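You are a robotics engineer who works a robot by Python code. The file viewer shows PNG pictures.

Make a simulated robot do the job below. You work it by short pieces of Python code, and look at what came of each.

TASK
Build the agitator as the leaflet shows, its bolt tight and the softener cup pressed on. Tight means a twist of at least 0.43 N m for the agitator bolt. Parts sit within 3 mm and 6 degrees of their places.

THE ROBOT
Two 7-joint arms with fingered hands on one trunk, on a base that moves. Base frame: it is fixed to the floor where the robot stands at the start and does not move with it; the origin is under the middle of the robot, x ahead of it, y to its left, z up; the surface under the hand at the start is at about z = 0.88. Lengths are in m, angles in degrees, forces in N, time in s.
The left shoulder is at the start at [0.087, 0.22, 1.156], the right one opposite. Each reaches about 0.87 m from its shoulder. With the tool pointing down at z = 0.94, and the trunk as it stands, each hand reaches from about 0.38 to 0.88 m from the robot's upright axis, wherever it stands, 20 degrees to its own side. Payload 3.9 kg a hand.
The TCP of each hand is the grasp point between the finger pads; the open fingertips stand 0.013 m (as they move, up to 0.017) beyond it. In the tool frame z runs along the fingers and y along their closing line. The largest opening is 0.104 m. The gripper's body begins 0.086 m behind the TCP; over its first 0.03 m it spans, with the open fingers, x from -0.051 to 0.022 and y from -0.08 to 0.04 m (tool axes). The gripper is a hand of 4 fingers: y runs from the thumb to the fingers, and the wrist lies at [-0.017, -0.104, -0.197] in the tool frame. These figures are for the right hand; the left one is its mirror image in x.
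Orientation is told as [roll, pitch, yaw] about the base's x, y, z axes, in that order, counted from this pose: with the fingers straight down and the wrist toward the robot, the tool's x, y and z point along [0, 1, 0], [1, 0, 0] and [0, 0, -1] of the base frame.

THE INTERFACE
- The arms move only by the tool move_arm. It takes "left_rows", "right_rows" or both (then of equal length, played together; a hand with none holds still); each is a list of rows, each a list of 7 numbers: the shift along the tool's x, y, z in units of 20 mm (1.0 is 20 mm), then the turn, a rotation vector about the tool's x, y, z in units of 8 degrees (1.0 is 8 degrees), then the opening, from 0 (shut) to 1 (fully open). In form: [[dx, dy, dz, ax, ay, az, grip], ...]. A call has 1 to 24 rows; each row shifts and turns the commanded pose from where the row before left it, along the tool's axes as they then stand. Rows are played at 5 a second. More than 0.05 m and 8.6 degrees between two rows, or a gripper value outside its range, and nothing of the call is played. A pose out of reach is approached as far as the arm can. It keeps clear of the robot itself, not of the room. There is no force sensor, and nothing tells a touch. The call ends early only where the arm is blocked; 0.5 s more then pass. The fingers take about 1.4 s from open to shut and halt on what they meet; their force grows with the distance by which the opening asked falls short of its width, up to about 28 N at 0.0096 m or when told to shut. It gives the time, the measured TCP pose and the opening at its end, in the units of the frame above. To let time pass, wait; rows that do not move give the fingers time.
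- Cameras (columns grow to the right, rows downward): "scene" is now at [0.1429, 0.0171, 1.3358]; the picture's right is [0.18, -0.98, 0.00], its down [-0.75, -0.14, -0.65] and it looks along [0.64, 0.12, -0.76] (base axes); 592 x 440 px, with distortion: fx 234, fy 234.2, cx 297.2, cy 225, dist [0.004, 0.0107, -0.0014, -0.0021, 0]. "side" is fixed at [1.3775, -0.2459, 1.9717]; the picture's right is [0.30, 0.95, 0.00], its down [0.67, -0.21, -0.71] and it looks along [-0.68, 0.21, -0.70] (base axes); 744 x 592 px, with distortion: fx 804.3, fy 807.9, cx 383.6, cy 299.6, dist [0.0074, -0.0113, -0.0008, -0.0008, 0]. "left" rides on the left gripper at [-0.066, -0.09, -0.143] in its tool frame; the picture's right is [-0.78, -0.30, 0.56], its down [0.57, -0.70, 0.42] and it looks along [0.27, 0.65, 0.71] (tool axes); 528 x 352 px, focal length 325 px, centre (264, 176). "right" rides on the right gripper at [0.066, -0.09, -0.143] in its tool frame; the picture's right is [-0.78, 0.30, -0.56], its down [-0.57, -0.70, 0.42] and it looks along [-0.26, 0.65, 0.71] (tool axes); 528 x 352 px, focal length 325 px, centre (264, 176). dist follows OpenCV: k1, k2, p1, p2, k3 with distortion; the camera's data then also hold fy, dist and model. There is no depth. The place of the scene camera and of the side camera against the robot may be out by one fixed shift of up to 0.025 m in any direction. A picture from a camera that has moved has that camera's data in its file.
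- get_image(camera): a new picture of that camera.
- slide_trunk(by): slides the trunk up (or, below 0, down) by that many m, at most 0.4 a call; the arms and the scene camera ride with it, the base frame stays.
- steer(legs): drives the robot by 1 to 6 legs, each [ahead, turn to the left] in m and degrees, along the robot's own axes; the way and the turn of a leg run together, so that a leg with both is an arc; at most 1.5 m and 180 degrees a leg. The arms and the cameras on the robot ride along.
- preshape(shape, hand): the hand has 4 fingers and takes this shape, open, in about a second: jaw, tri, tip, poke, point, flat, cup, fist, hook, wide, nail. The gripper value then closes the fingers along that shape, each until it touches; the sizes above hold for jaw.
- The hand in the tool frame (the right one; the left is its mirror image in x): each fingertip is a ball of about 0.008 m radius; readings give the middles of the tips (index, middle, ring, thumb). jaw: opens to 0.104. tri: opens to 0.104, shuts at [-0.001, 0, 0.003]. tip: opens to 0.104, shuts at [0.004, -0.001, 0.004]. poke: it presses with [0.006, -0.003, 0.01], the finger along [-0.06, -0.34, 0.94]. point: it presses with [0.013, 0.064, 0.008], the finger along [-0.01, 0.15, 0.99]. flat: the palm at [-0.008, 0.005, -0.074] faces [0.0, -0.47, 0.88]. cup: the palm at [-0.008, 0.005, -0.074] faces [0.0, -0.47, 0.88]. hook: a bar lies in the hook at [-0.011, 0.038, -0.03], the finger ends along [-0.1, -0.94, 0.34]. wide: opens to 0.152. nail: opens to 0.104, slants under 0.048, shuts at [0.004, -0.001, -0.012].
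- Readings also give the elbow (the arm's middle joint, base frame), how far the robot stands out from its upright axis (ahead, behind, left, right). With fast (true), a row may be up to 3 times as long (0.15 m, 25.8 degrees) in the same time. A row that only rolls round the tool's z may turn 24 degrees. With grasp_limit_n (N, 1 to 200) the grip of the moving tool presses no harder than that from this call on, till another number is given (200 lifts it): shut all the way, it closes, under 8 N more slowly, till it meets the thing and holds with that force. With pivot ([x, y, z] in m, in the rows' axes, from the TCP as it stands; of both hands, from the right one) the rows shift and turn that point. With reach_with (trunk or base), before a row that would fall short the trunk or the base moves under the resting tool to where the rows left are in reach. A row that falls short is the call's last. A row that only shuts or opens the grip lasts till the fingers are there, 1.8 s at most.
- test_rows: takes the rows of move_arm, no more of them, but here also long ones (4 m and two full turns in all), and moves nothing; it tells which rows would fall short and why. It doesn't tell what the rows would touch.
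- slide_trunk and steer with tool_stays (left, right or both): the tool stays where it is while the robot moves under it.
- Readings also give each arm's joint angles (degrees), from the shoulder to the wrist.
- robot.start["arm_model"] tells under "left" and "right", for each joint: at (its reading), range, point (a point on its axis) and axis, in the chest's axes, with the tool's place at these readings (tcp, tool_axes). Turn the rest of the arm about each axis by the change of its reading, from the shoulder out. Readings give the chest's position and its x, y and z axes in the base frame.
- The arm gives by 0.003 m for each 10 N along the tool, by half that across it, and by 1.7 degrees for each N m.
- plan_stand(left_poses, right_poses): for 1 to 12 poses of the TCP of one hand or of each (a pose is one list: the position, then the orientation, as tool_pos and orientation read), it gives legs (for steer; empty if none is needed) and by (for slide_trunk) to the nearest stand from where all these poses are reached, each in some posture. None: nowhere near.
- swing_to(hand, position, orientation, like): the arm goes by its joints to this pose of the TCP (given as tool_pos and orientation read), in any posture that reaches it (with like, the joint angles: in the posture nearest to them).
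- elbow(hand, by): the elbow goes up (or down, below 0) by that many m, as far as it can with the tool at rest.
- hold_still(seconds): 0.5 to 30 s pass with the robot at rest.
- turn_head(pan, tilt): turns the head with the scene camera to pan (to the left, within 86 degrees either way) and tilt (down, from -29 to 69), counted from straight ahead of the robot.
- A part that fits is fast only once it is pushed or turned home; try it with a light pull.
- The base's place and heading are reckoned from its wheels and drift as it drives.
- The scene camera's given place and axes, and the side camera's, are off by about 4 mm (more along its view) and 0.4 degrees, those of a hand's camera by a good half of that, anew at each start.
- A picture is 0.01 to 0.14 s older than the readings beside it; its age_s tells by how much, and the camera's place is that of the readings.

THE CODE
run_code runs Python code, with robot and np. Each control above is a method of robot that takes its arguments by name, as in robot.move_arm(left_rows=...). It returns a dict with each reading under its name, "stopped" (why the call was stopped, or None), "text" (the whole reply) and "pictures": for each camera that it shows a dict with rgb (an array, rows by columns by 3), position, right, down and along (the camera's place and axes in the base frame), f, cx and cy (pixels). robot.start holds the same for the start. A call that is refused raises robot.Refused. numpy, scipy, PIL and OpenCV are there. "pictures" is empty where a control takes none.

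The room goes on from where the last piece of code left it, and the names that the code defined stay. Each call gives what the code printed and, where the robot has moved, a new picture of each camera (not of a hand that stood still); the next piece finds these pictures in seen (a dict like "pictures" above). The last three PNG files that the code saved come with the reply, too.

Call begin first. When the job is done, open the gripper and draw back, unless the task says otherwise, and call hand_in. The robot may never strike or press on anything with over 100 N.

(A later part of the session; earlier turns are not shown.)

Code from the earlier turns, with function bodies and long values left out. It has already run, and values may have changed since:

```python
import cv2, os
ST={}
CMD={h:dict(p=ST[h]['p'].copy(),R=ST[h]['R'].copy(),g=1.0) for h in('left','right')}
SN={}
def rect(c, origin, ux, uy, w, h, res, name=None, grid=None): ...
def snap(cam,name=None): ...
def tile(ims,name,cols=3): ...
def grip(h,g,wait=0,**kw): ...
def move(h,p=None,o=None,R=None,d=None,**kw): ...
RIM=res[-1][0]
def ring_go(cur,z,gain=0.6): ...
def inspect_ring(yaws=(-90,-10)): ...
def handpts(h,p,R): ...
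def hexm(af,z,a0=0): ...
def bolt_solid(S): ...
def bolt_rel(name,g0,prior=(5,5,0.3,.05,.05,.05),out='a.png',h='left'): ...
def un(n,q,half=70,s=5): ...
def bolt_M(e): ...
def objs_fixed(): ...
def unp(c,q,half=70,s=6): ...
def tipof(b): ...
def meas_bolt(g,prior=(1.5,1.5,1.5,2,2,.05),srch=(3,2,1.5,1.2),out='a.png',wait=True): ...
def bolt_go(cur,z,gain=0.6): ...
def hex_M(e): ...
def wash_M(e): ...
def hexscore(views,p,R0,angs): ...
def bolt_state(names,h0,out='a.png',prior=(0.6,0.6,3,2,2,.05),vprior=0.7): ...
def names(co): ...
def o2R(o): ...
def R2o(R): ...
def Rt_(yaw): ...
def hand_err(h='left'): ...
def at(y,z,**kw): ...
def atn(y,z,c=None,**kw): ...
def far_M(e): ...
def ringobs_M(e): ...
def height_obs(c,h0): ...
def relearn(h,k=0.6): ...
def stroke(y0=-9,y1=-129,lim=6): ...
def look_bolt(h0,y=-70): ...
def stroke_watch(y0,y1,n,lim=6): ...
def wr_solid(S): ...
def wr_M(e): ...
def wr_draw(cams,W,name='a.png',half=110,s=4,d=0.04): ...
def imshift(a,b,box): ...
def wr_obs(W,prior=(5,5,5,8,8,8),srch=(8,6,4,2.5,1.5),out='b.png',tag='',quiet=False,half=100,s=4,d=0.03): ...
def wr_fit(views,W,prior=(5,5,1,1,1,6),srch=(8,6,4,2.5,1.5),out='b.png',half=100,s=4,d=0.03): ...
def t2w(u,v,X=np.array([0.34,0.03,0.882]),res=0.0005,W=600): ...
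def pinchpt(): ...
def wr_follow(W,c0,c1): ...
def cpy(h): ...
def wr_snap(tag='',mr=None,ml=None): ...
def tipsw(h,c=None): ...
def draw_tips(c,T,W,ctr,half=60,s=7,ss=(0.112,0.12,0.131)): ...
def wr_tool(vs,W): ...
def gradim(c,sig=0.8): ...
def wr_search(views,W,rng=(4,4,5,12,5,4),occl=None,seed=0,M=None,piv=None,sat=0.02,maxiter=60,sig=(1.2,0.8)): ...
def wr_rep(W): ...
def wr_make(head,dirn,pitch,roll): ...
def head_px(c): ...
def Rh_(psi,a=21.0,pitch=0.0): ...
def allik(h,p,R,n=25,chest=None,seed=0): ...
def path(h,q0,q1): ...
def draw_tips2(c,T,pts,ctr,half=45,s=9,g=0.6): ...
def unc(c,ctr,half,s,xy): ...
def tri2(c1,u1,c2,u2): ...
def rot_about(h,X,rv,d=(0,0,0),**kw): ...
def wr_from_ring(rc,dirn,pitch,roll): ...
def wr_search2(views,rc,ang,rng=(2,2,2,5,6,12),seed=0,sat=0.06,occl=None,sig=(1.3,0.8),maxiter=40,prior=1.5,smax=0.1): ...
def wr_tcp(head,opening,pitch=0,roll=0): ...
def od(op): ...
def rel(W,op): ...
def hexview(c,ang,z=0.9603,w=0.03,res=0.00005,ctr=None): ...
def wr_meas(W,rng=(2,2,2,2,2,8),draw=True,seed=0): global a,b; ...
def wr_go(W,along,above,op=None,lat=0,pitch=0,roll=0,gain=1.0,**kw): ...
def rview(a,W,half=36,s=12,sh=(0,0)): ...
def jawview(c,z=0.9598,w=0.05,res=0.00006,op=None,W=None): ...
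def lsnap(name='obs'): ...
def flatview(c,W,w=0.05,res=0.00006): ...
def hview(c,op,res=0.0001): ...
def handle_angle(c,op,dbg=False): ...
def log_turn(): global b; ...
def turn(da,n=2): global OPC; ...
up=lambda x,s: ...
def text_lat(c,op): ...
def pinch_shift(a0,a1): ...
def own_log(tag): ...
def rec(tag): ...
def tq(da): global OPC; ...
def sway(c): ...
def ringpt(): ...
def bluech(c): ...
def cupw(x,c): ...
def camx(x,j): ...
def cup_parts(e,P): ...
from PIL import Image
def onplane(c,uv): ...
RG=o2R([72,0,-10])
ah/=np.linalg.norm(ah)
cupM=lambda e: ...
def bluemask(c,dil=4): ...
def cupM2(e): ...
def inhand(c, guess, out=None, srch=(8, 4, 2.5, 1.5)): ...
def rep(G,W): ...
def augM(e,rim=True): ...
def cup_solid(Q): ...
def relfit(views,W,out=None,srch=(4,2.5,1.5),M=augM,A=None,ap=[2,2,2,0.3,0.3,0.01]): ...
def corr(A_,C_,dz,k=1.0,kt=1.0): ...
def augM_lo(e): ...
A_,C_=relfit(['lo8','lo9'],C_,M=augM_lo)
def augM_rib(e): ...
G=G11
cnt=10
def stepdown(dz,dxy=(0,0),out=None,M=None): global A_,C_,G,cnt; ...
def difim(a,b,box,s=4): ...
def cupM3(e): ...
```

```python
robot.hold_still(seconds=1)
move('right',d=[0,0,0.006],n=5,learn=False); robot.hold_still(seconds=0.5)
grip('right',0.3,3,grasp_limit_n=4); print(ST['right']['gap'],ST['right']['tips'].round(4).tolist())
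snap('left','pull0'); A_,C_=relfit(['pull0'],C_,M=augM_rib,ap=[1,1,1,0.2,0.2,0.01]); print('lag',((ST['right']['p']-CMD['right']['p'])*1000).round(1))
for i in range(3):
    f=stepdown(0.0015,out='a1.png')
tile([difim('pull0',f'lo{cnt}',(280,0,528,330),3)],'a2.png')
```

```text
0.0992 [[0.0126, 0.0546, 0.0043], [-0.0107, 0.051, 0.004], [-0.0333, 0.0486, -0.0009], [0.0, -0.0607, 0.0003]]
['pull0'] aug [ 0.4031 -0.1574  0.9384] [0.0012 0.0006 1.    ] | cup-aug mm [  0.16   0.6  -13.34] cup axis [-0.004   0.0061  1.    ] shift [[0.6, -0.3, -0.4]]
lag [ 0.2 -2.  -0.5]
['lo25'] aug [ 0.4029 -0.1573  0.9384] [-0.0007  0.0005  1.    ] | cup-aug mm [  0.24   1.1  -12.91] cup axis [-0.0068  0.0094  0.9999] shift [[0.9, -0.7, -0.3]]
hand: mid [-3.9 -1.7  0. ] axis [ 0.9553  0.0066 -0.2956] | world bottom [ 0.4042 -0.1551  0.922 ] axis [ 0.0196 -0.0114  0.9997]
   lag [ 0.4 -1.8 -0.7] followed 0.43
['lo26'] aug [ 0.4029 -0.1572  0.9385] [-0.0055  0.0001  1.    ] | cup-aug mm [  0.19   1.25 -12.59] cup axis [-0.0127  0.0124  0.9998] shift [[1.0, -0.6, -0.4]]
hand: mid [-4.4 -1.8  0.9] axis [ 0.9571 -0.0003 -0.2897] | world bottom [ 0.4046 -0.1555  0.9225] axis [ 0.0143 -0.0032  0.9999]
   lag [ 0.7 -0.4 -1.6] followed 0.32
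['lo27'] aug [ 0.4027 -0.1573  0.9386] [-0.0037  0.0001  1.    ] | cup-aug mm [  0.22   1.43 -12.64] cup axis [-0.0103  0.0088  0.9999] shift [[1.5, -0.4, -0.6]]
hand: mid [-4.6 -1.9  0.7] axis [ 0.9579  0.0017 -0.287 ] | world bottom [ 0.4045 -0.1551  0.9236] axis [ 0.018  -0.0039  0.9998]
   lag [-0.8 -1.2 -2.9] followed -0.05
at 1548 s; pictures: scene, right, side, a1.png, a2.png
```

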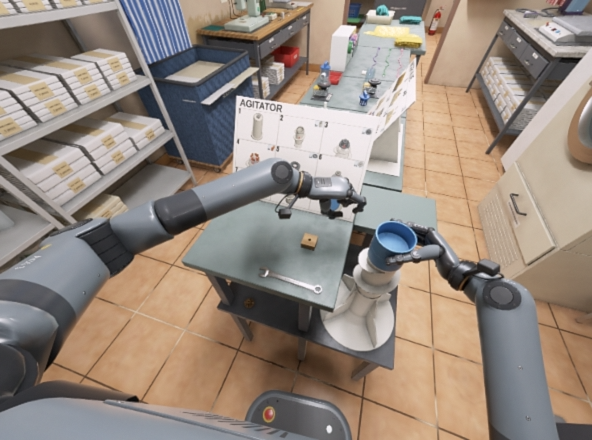

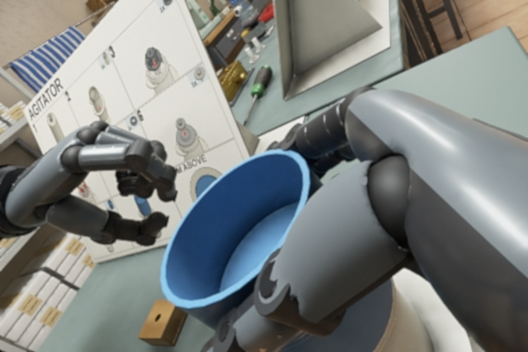

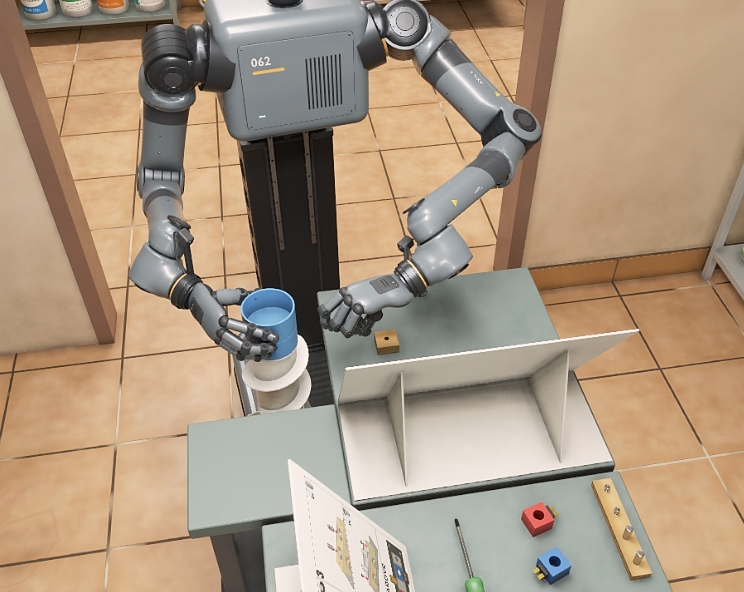

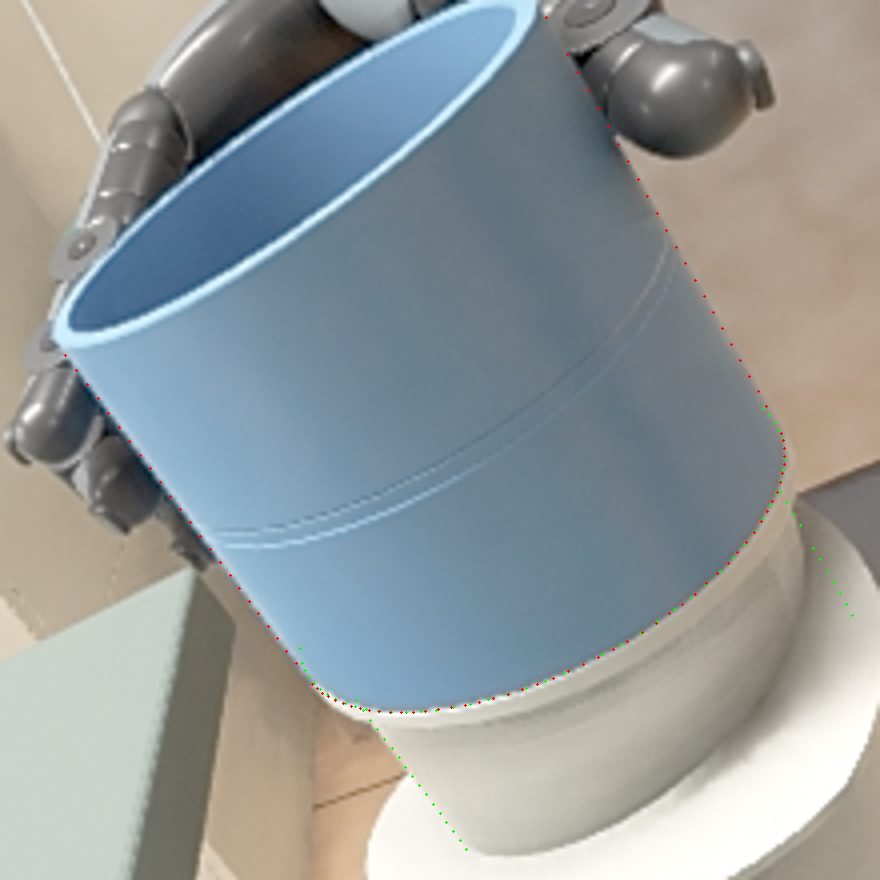

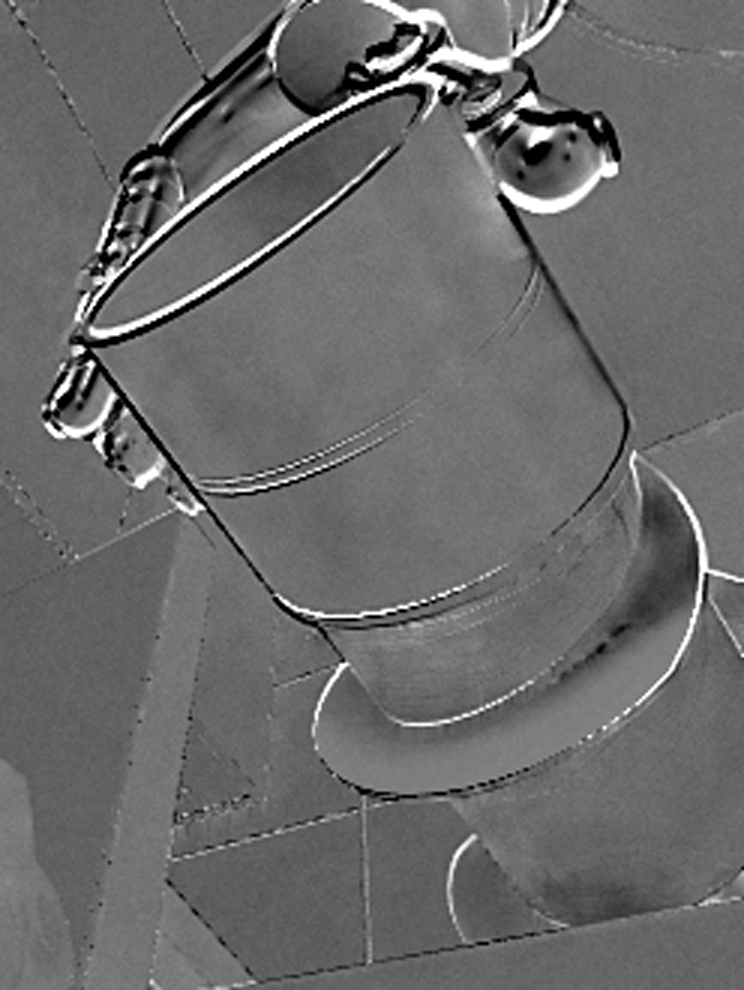

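```python
move('right',d=[0,0,-0.003],n=4,learn=False)
grip('right',0.76,3); robot.hold_still(seconds=1); print(ST['right']['gap'],ST['right']['tips'].round(4).tolist()); print('lag',((ST['right']['p']-CMD['right']['p'])*1000).round(1))
snap('left','free0'); A_,C_=relfit(['free0'],(RIM+[0,0,-0.0138],np.eye(3)),M=augM_rib,ap=[1,1,1,0.2,0.2,0.01],out='a1.png')
G,W=inhand(snap('right','crfree'),G);rep(G,W)
tile([difim('lo20','free0',(280,0,528,330),3),difim('lo9','free0',(280,0,528,330),3)],'a2.png')
```

```text
0.1126 [[0.0136, 0.064, -0.0002], [-0.0107, 0.0659, 0.0012], [-0.035, 0.0646, -0.002], [0.0002, -0.0663, -0.0023]]
lag [-1.1 -1.9  0.2]
['free0'] aug [ 0.4034 -0.1575  0.9384] [-0.0003  0.0008  1.    ] | cup-aug mm [  0.2    0.33 -13.74] cup axis [-0.0028  0.0041  1.    ] shift [[-0.2, -0.1, -0.3]]
hand: mid [-4.5 -1.2 -2. ] axis [ 0.958  -0.0163 -0.2862] | world bottom [ 0.4047 -0.1582  0.9219] axis [-0.002   0.0018  1.    ]
at 1552 s; pictures: scene, right, side, a1.png, a2.png
```

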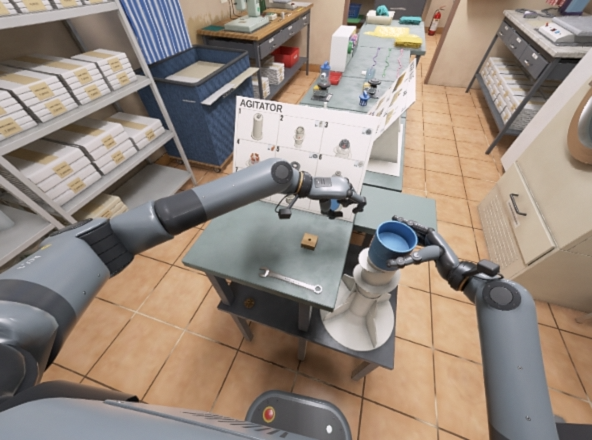

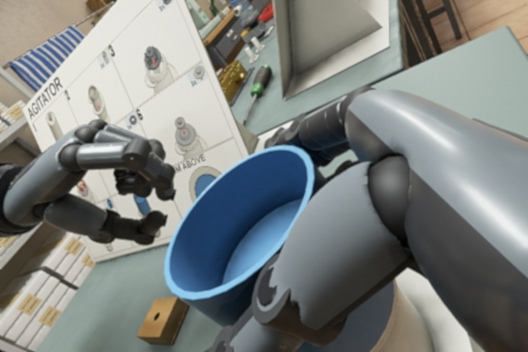

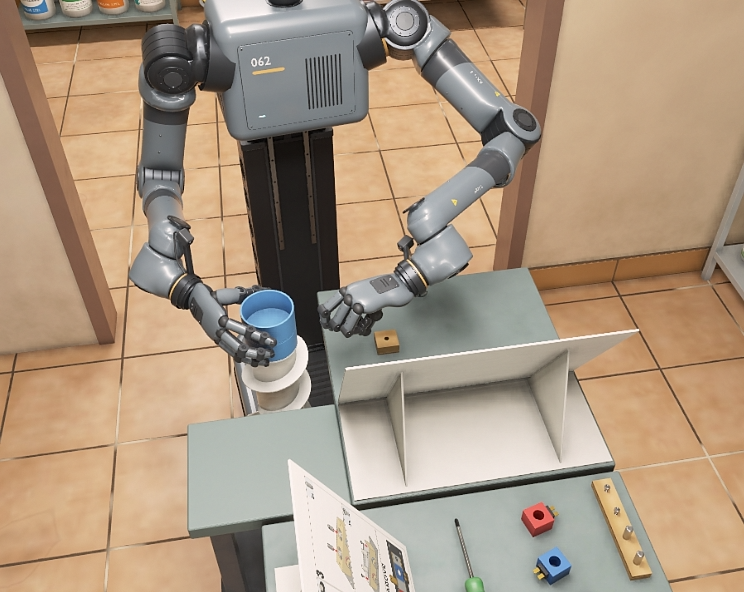

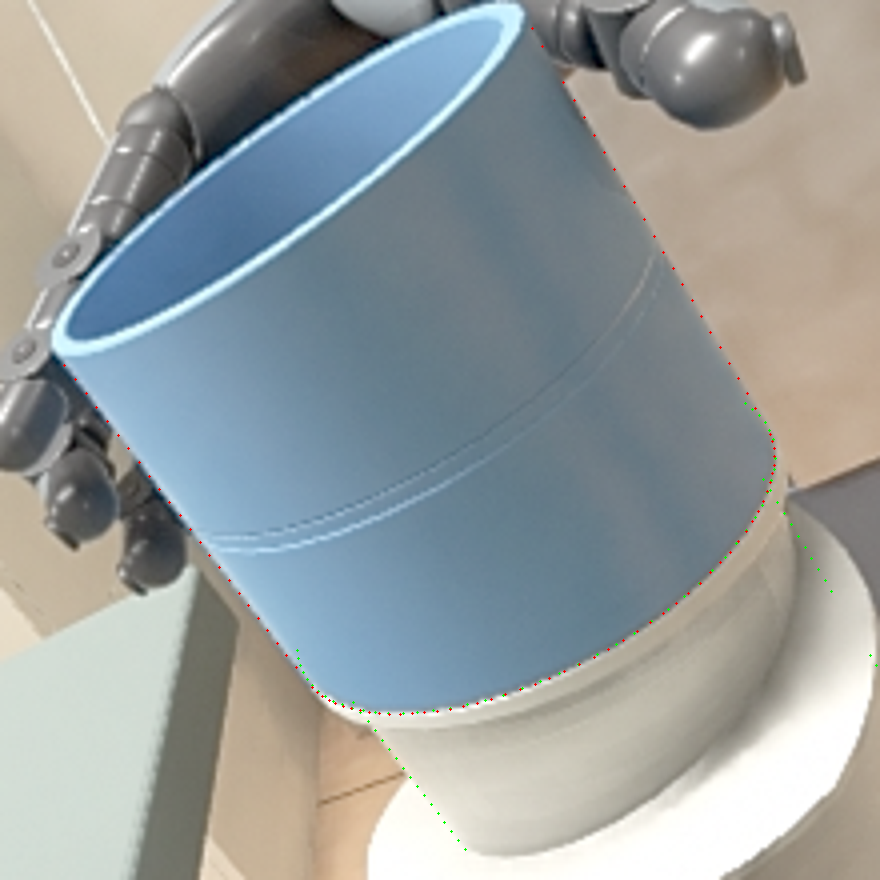

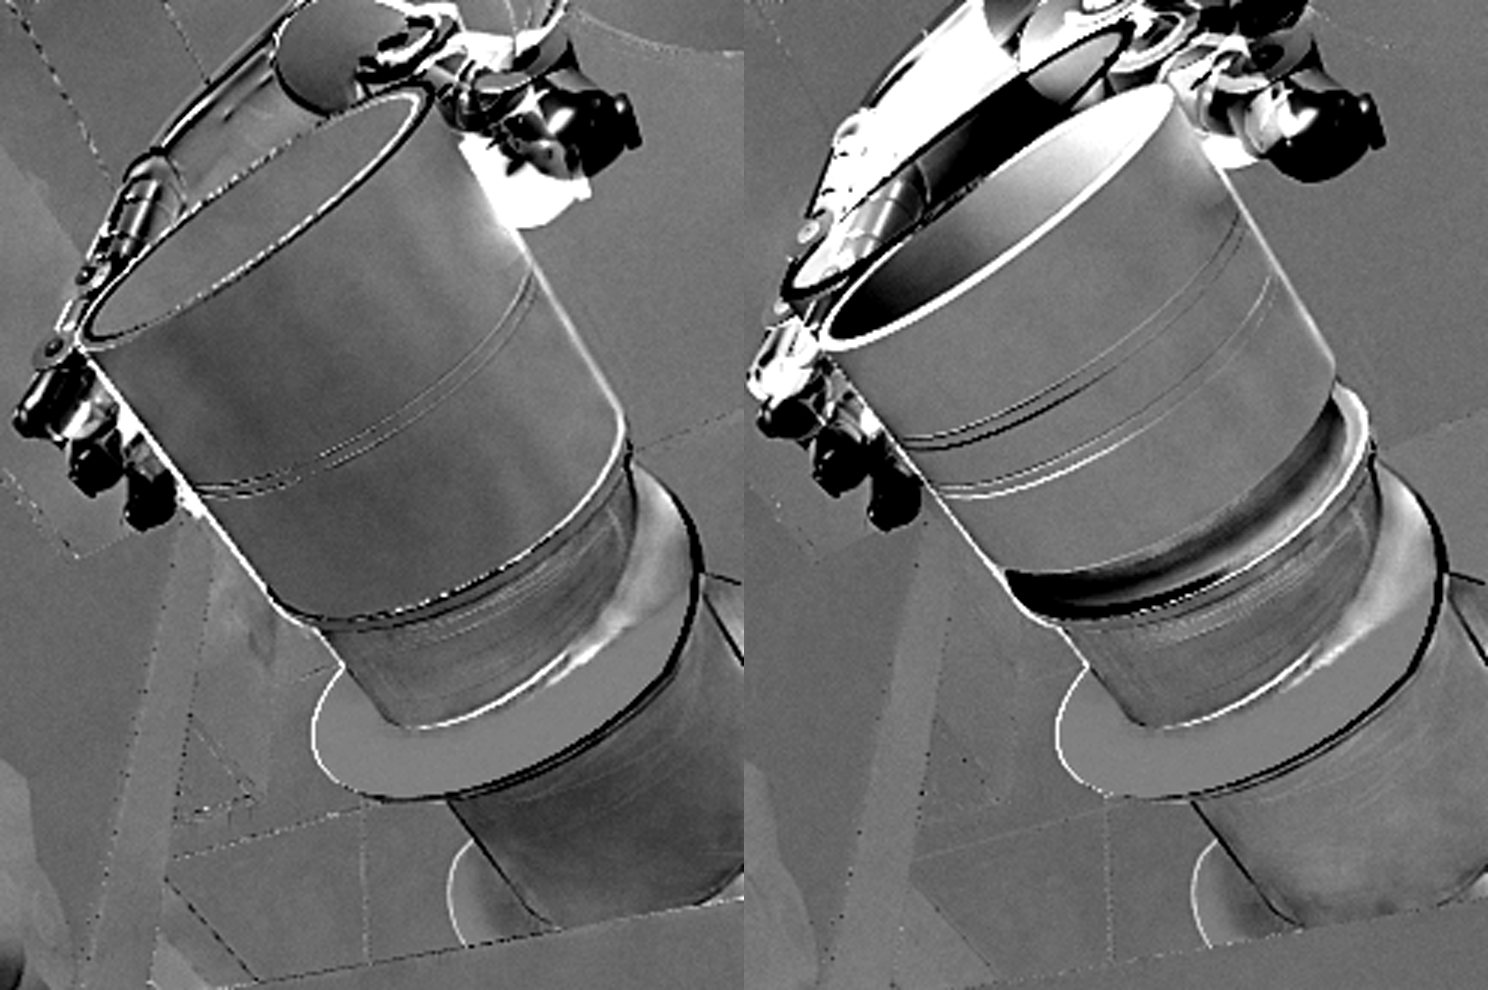

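```python
move('right',d=RG[:,1]*0.0015+ah*0.001+[0,0,-0.001],n=2,learn=False); robot.hold_still(seconds=0.5)
grip('right',0.45,3,grasp_limit_n=6); grip('right',0.3,2,grasp_limit_n=22); print(ST['right']['gap'],ST['right']['tips'].round(4).tolist()); 
stepdown(-0.0001); zn=CMD['right']['p'][2]; base_lag=ST['right']['p']-CMD['right']['p']
for i in range(3): stepdown(-0.0025,out='a1.png')
robot.hold_still(seconds=1.0)
move('right',d=[0,0,0.0066],n=5,learn=False); stepdown(0.0005); n0=f'lo{cnt}'
stepdown(0.0012); stepdown(0.0012,out='a1.png')
tile([difim(n0,f'lo{cnt}',(280,0,528,330),3),difim('free0',f'lo{cnt}',(280,0,528,330),3)],'a2.png')
```

```text
0.0944 [[0.0112, 0.0479, 0.0039], [-0.0112, 0.0486, 0.0035], [-0.0344, 0.0474, 0.0004], [-0.0009, -0.0541, 0.0025]]
['lo28'] aug [ 0.4036 -0.1577  0.9383] [0.0053 0.002  1.    ] | cup-aug mm [ -0.22   1.86 -11.9 ] cup axis [0.     0.0197 0.9998] shift [[-0.6, 0.1, -0.3]]
hand: mid [-3.7 -1.1 -3.3] axis [ 0.9586 -0.0121 -0.2846] | world bottom [ 0.4061 -0.1582  0.922 ] axis [0.004  0.0036 1.    ]
   lag [-2.4 -2.  -0.1] followed 1.84
['lo29'] aug [ 0.4038 -0.1575  0.9382] [0.004  0.0019 1.    ] | cup-aug mm [ -0.44   2.67 -11.29] cup axis [0.0011 0.0226 0.9997] shift [[-1.0, -0.2, -0.2]]
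hand: mid [-3.3 -1.3 -3.2] axis [ 0.9594 -0.0091 -0.2819] | world bottom [ 0.4066 -0.1585  0.9207] axis [0.0014 0.007  1.    ]
   lag [-2.2 -2.1  1.9] followed 0.61
['lo30'] aug [ 0.4039 -0.1575  0.9384] [0.0041 0.0019 1.    ] | cup-aug mm [ -0.65   3.6  -11.08] cup axis [0.0036 0.0104 0.9999] shift [[-1.2, -0.3, -0.5]]
hand: mid [-3.1 -1.9 -3.5] axis [ 0.959  -0.0061 -0.2832] | world bottom [ 0.4062 -0.1585  0.9194] axis [0.0031 0.0054 1.    ]
   lag [-0.8 -0.8  4.2] followed 0.21
right p [ 0.4081 -0.1545  0.9804] o [ 73.3   0.3 -10.2] gap 0.0945 q [-13.2, 13.1, 3.1, 124.4, 67.0, -52.8, 31.2] elb [-0.0728, -0.2904, 0.9662] t 1561.3
   err mm [-0.7 -0.9  6.5] deg [-0.2 -0.3 -0.2]
['lo31'] aug [ 0.4036 -0.1567  0.9388] [0.0041 0.0004 1.    ] | cup-aug mm [ -0.04   1.78 -12.43] cup axis [0.0049 0.0057 1.    ] shift [[-0.8, -1.6, -1.3]]
hand: mid [-2.9 -1.9 -3.4] axis [ 0.9593 -0.006  -0.2822] | world bottom [ 0.405  -0.1583  0.9185] axis [0.0033 0.005  1.    ]
   lag [-0.7 -0.9  6.5] followed -1.35
['lo32'] aug [ 0.4036 -0.1574  0.9384] [0.0051 0.0015 1.    ] | cup-aug mm [ -0.22   1.66 -12.25] cup axis [0.0024 0.014  0.9999] shift [[-0.6, -0.3, -0.1]]
hand: mid [-3.7 -1.6 -3.2] axis [ 0.9579 -0.0115 -0.2868] | world bottom [ 0.4061 -0.1581  0.922 ] axis [0.0043 0.0003 1.    ]
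   lag [-1.5 -2.6 -0.3] followed 0.18
['lo33'] aug [ 0.4035 -0.1575  0.9384] [0.0048 0.0012 1.    ] | cup-aug mm [  0.29   3.77 -11.27] cup axis [0.0097 0.0091 0.9999] shift [[-0.4, -0.3, -0.3]]
hand: mid [-3.4 -1.3 -2.7] axis [ 0.9587 -0.0047 -0.2843] | world bottom [ 0.4066 -0.1578  0.9232] axis [0.0108 0.0044 0.9999]
   lag [ 0.6 -1.6 -0.4] followed 0.98
['lo34'] aug [ 0.4035 -0.1575  0.9384] [0.004  0.0008 1.    ] | cup-aug mm [  0.41   3.93 -12.26] cup axis [ 0.0123 -0.0159  0.9998] shift [[-0.4, -0.0, -0.1]]
hand: mid [-3.8 -1.4 -3. ] axis [ 0.9596 -0.0127 -0.2812] | world bottom [ 0.4066 -0.1583  0.924 ] axis [0.0039 0.0079 1.    ]
   lag [-1.7 -2.2  1.1] followed -0.99
at 1569 s; pictures: scene, right, side, a1.png, a2.png
```

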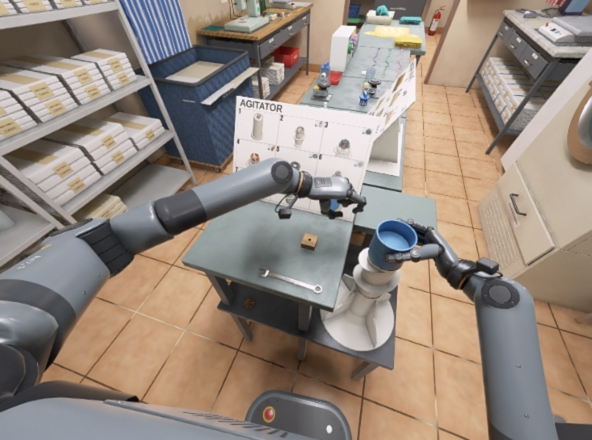

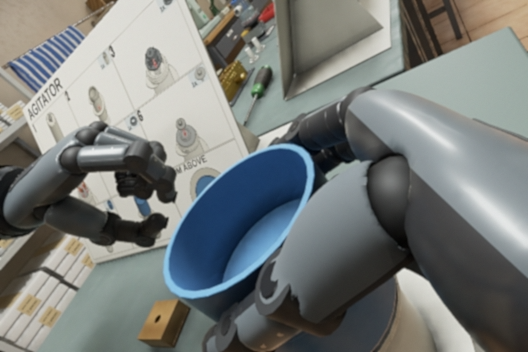

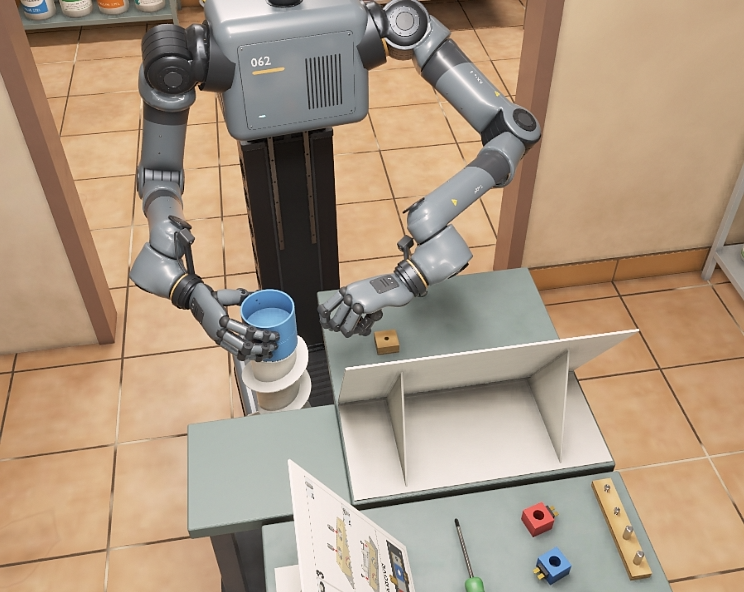

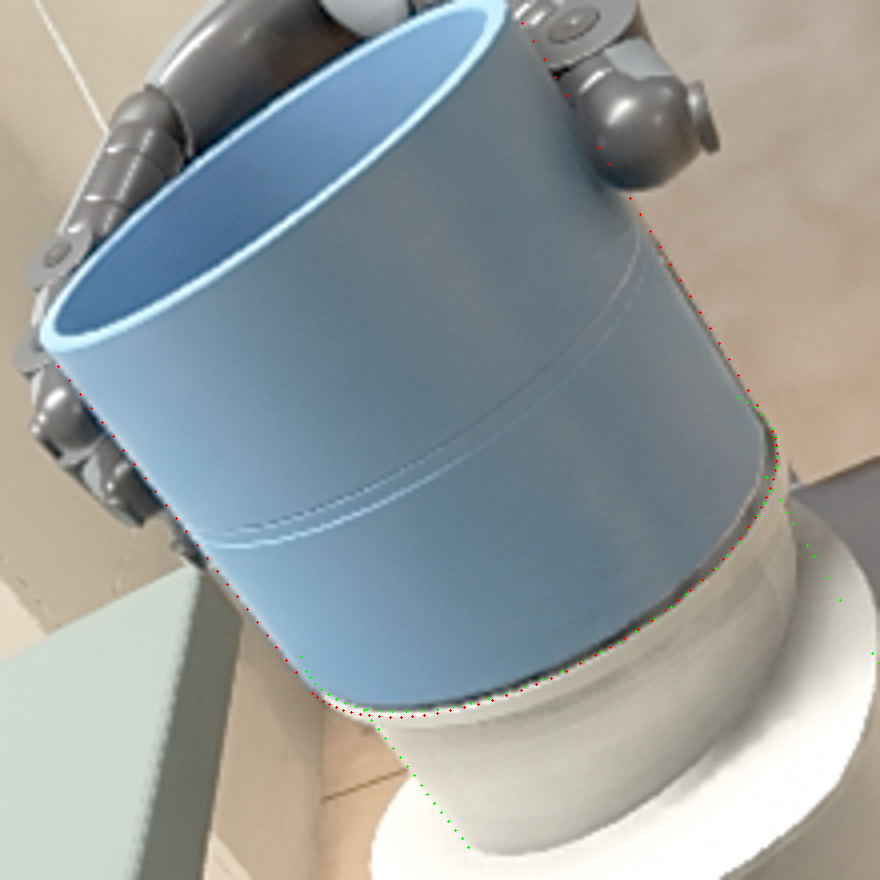

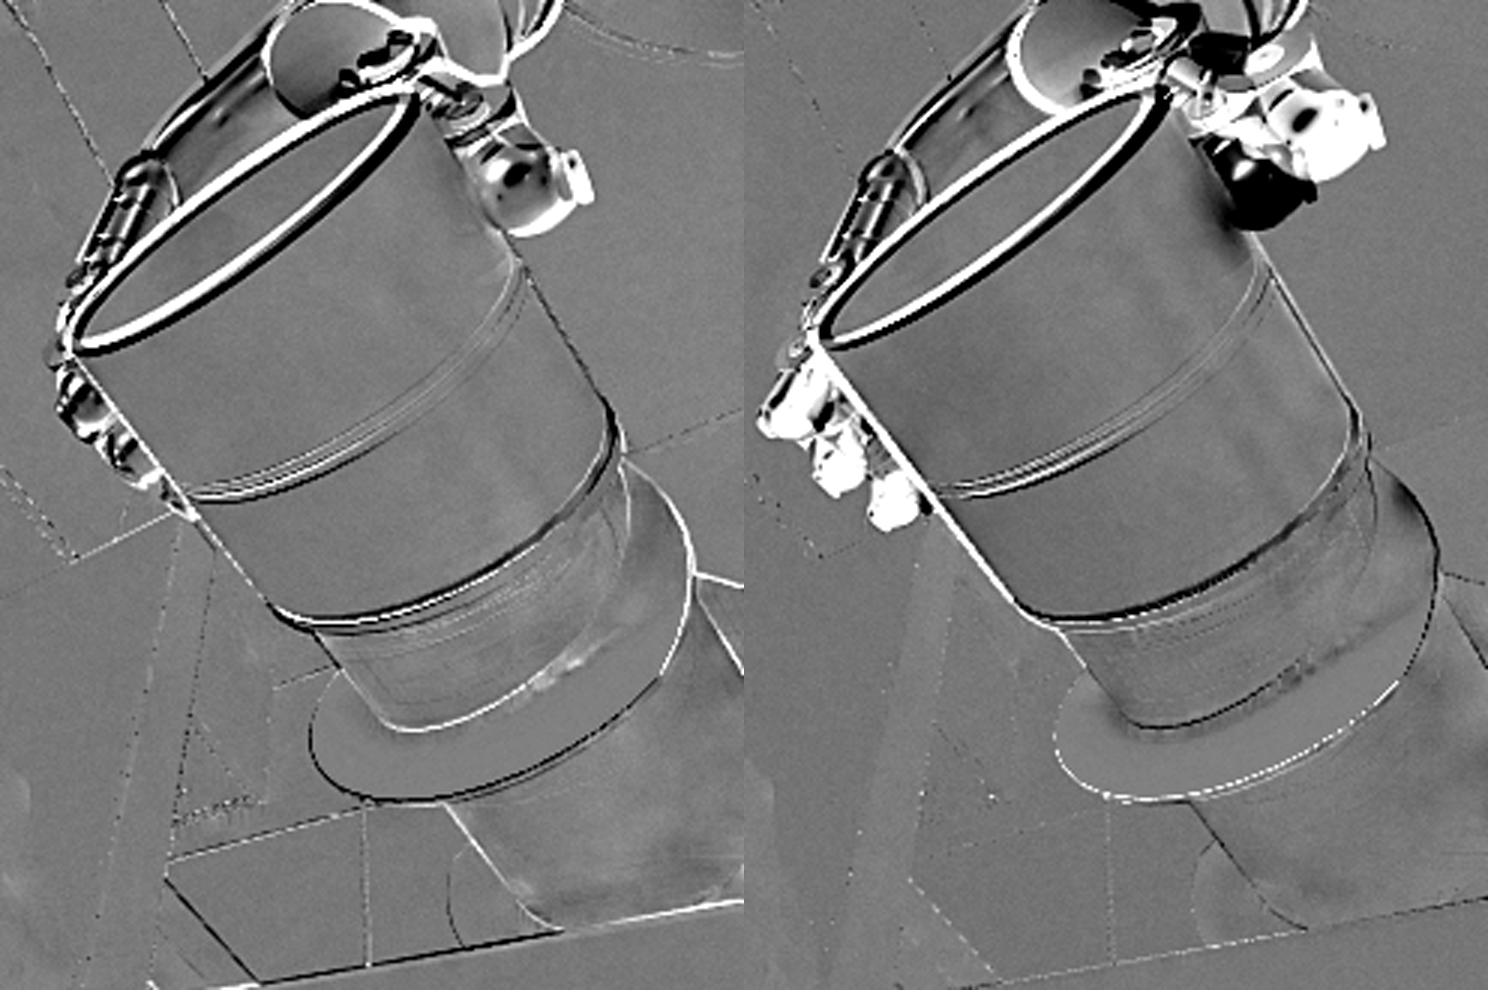

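```python
def seam(n,s=5):
    c=SN[n]; e=np.array(c['position']); v=(RIM-e); v[2]=0; v/=np.linalg.norm(v); u=np.cross(v,[0,0,1])
    w=(RIM+[0,0,-0.014]-e); w/=np.linalg.norm(w); dn=np.cross(w,u)
    im=rect(c,RIM+[0,0,-0.014],u,dn,0.11,0.06,0.00019)
    cv2.putText(im,n,(5,20),0,0.7,(255,255,0),2); return im
tile([seam(n) for n in ('lo16','lo17','lo18','lo19','lo20','lo24','pull0','lo27','free0','lo28','lo29','lo31','lo32','lo33','lo34')],'a1.png')
```

```text
at 1569 s; pictures: a1.png
```

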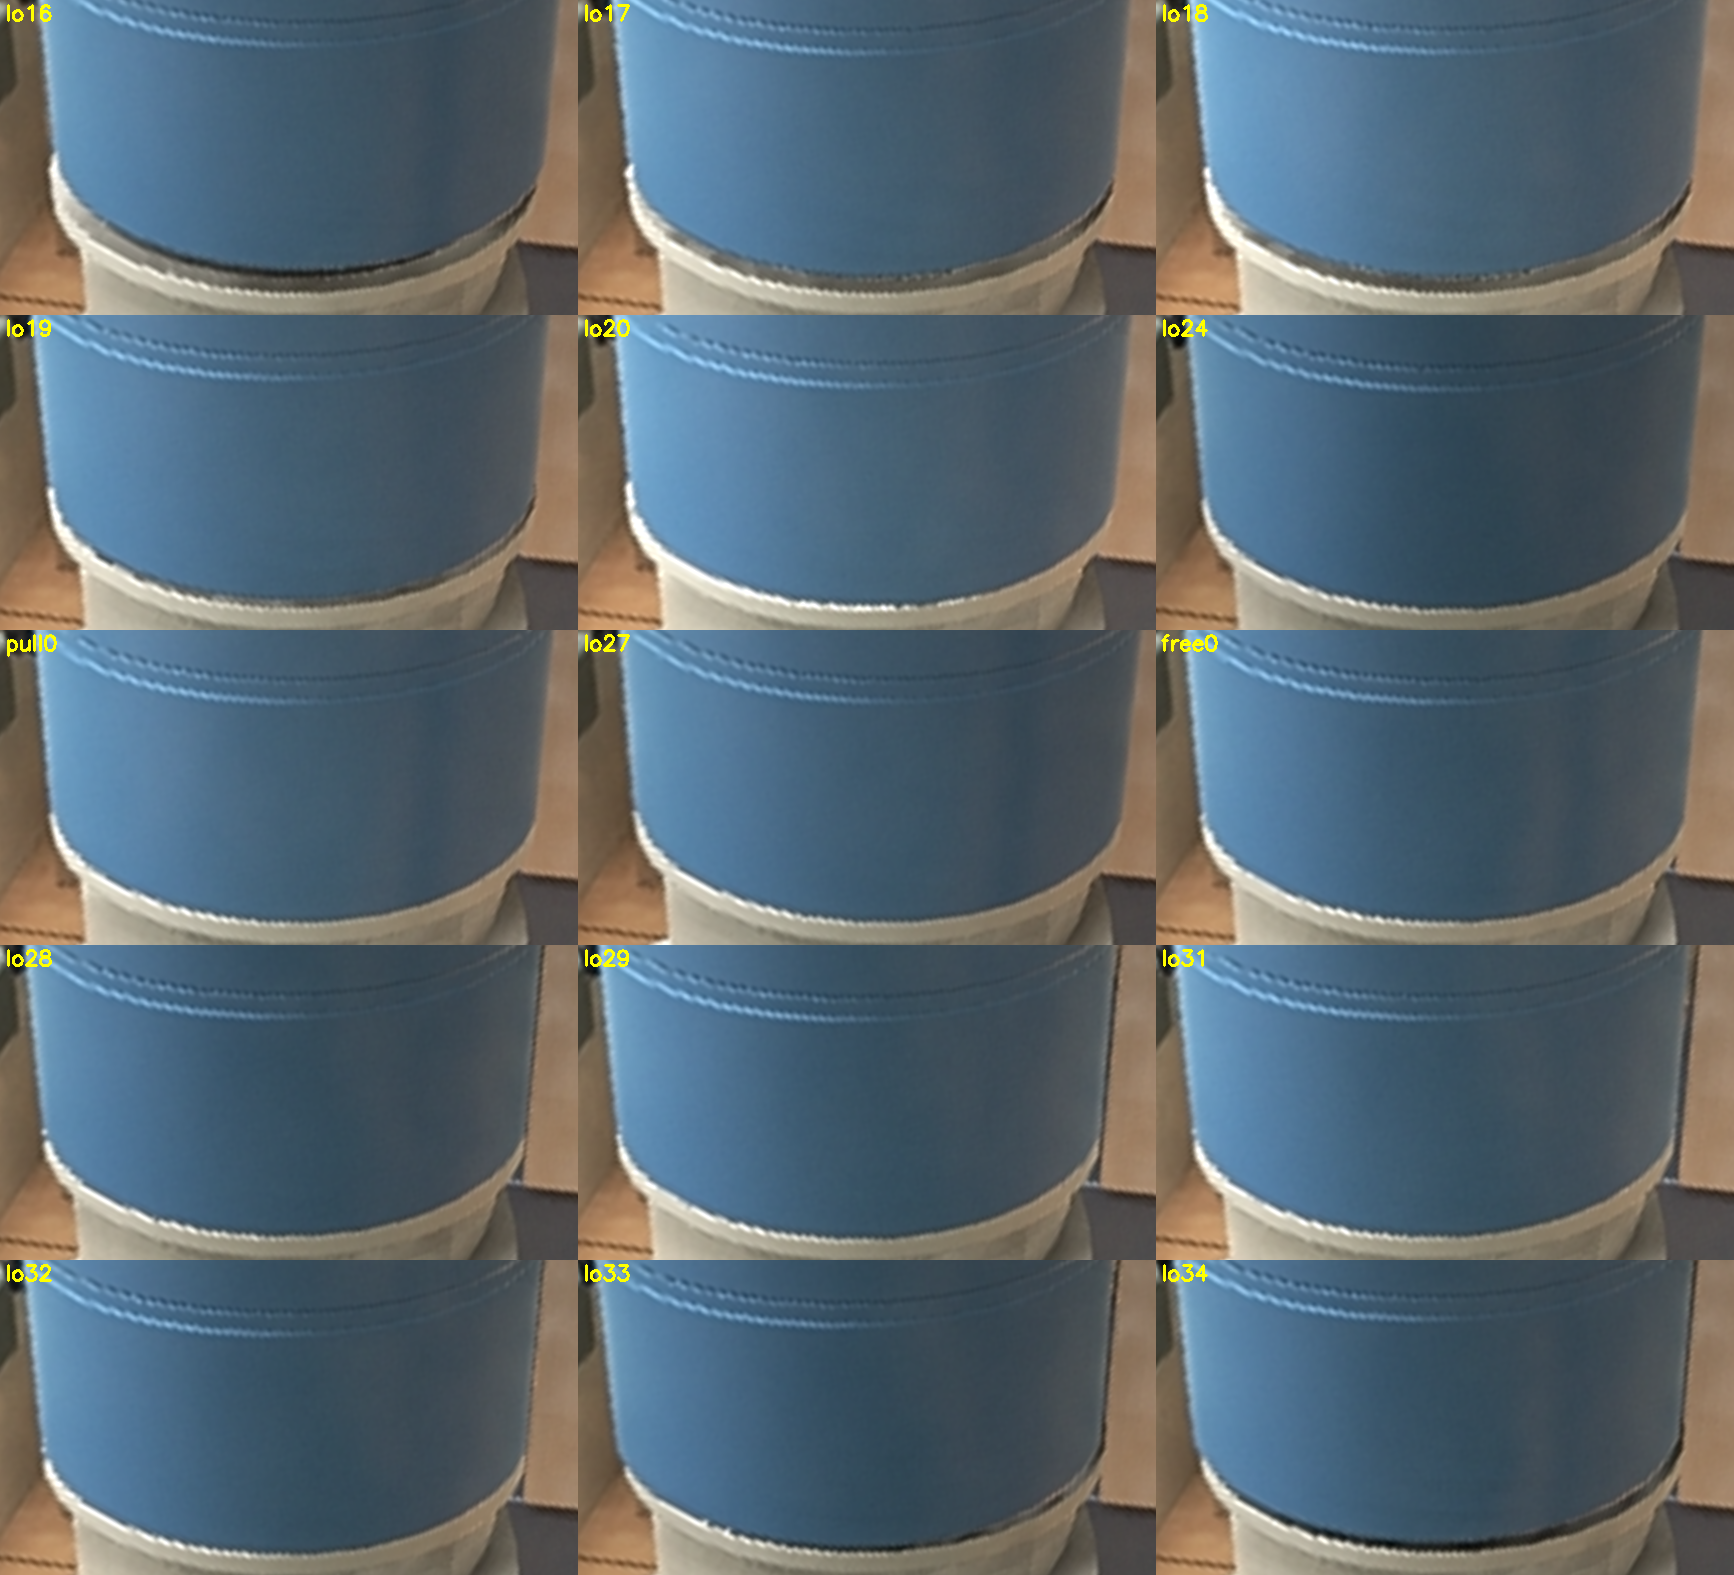

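```python
move('right',d=[-0.0015,0,0.0005],n=3,learn=False); robot.hold_still(seconds=0.5); snap('left','t0')
grip('right',0.76,3); robot.hold_still(seconds=1); snap('left','t1'); print(ST['right']['gap'],ST['right']['tips'].round(4).tolist()); print('lag',((ST['right']['p']-CMD['right']['p'])*1000).round(1))
robot.hold_still(seconds=3); snap('left','t2')
tile([seam(n) for n in ('free0','lo34','t0','t1','t2')],'a1.png')
```

```text
0.1118 [[0.0122, 0.0606, 0.0017], [-0.0113, 0.0657, 0.0006], [-0.0356, 0.0647, -0.0025], [-0.0008, -0.0661, -0.0017]]
lag [-1.  -1.3  1.5]
at 1577 s; pictures: scene, right, side, a1.png
```

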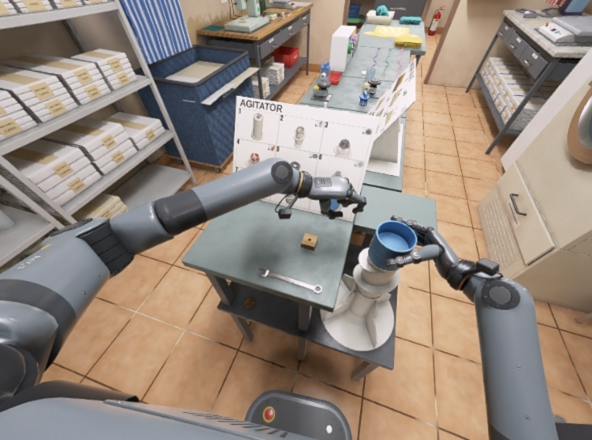

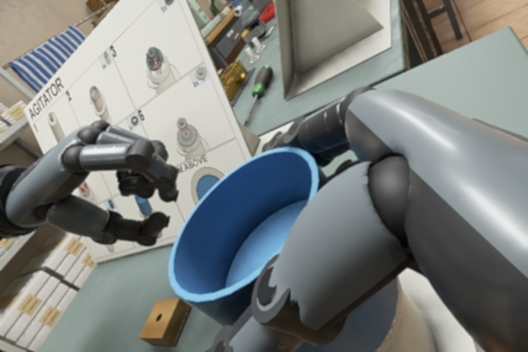

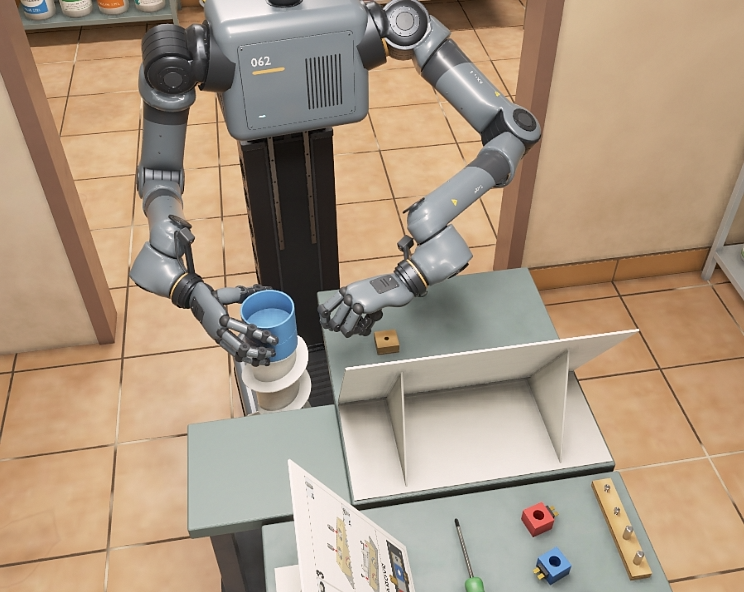

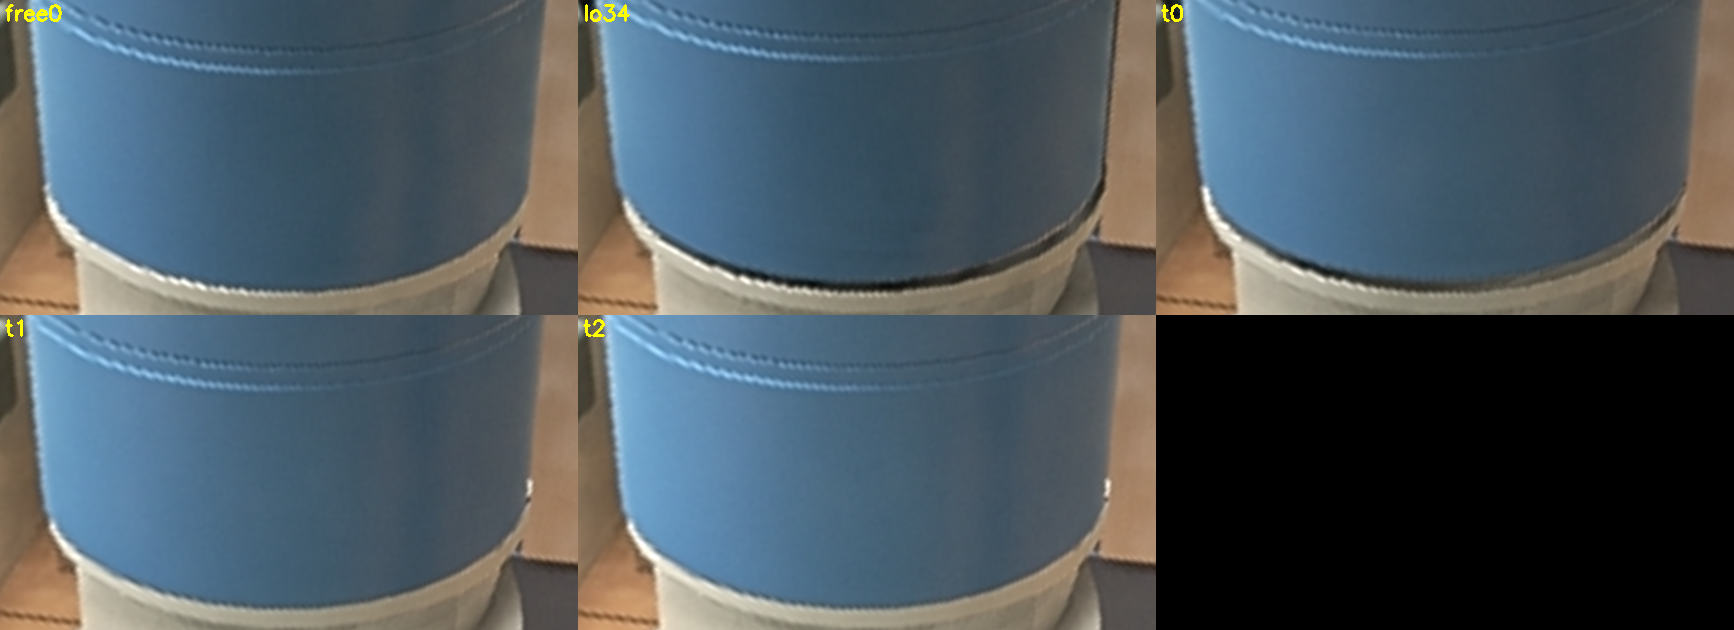

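```python
def seamraw(n,res=0.0001,H=0.14):
    c=SN[n]; e=np.array(c['position']); v=(RIM-e); v[2]=0; v/=np.linalg.norm(v); u=np.cross(v,[0,0,1])
    return rect(c,RIM+[0,0,0.0],u,[0,0,-1],0.12,H,res).astype(np.float32)
def edge(im,z0,z1,x0,x1,res=0.0001,H=0.14):
    r0=int((H/2-z1)/res);r1=int((H/2-z0)/res); p=im[r0:r1].mean(0); p=cv2.GaussianBlur(p[None],(0,0),3)[0]
    g=np.linalg.norm(np.gradient(p,axis=0),axis=1); a=int(600+x0/res);b=int(600+x1/res); i=a+np.argmax(g[a:b]); w=np.clip(g[i-8:i+9]-0.6*g[i],0,None)
    return ((np.arange(i-8,i+9)*w).sum()/w.sum()-600)*res*1000
for n in ['lo15','lo16','lo17','lo18','lo19','lo20','lo21','lo22','lo23','lo24','pull0','lo25','lo26','lo27','free0','lo28','lo29','lo30','lo31','lo32','lo33','lo34','t0','t1','t2']:
    im=seamraw(n)
    cl=edge(im,0.0,0.008,-0.050,-0.043); cr=edge(im,-0.002,0.008,0.043,0.050); cr2=edge(im,0.018,0.028,0.043,0.050)
    tl=edge(im,-0.040,-0.032,-0.045,-0.038); 
    print(n.ljust(6),'cupL %.2f cupR %.2f cupR2 %.2f tubeL %.2f | cupL-tubeL %.2f cupR-tubeL %.2f'%(cl,cr,cr2,tl,cl-tl,cr-tl))
Image.fromarray(np.hstack([seamraw('free0'),seamraw('t2')]).astype(np.uint8)[::2,::2]).save('a1.png')
```

```text
lo15   cupL -45.19 cupR 47.93 cupR2 47.92 tubeL -41.38 | cupL-tubeL -3.82 cupR-tubeL 89.30
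lo16   cupL -44.91 cupR 48.22 cupR2 48.24 tubeL -41.22 | cupL-tubeL -3.69 cupR-tubeL 89.44
lo17   cupL -45.74 cupR 47.03 cupR2 46.93 tubeL -41.35 | cupL-tubeL -4.39 cupR-tubeL 88.38
lo18   cupL -45.90 cupR 46.98 cupR2 46.88 tubeL -41.36 | cupL-tubeL -4.54 cupR-tubeL 88.34
lo19   cupL -46.20 cupR 46.48 cupR2 46.45 tubeL -41.39 | cupL-tubeL -4.81 cupR-tubeL 87.87
lo20   cupL -45.61 cupR 47.21 cupR2 47.30 tubeL -41.56 | cupL-tubeL -4.05 cupR-tubeL 88.77
lo21   cupL -46.08 cupR 46.94 cupR2 47.09 tubeL -41.40 | cupL-tubeL -4.68 cupR-tubeL 88.33
lo22   cupL -46.43 cupR 46.69 cupR2 46.74 tubeL -41.64 | cupL-tubeL -4.79 cupR-tubeL 88.33
lo23   cupL -46.35 cupR 46.57 cupR2 46.65 tubeL -41.72 | cupL-tubeL -4.63 cupR-tubeL 88.29
lo24   cupL -46.54 cupR 46.43 cupR2 46.41 tubeL -41.94 | cupL-tubeL -4.60 cupR-tubeL 88.36
pull0  cupL -45.80 cupR 47.12 cupR2 47.23 tubeL -41.21 | cupL-tubeL -4.59 cupR-tubeL 88.33
lo25   cupL -45.58 cupR 47.76 cupR2 47.96 tubeL -41.00 | cupL-tubeL -4.58 cupR-tubeL 88.76
lo26   cupL -45.45 cupR 48.00 cupR2 48.39 tubeL -40.99 | cupL-tubeL -4.47 cupR-tubeL 88.98
lo27   cupL -44.64 cupR 48.77 cupR2 49.12 tubeL -40.14 | cupL-tubeL -4.50 cupR-tubeL 88.91
free0  cupL -46.88 cupR 45.84 cupR2 45.94 tubeL -42.34 | cupL-tubeL -4.54 cupR-tubeL 88.17
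lo28   cupL -47.52 cupR 45.91 cupR2 45.79 tubeL -42.73 | cupL-tubeL -4.78 cupR-tubeL 88.64
lo29   cupL -48.25 cupR 45.59 cupR2 45.74 tubeL -43.47 | cupL-tubeL -4.78 cupR-tubeL 89.06
lo30   cupL -48.62 cupR 45.55 cupR2 45.64 tubeL -43.77 | cupL-tubeL -4.85 cupR-tubeL 89.31
lo31   cupL -48.69 cupR 45.55 cupR2 45.70 tubeL -43.83 | cupL-tubeL -4.86 cupR-tubeL 89.38
lo32   cupL -47.70 cupR 45.91 cupR2 45.77 tubeL -42.90 | cupL-tubeL -4.80 cupR-tubeL 88.81
lo33   cupL -48.54 cupR 45.34 cupR2 45.46 tubeL -42.57 | cupL-tubeL -5.97 cupR-tubeL 87.92
lo34   cupL -48.51 cupR 45.38 cupR2 45.39 tubeL -42.53 | cupL-tubeL -5.98 cupR-tubeL 87.91
t0     cupL -47.18 cupR 46.00 cupR2 45.91 tubeL -42.05 | cupL-tubeL -5.13 cupR-tubeL 88.06
t1     cupL -47.40 cupR 45.59 cupR2 45.60 tubeL -42.10 | cupL-tubeL -5.30 cupR-tubeL 87.68
t2     cupL -47.40 cupR 45.60 cupR2 45.58 tubeL -42.10 | cupL-tubeL -5.30 cupR-tubeL 87.70
at 1577 s; pictures: a1.png
```

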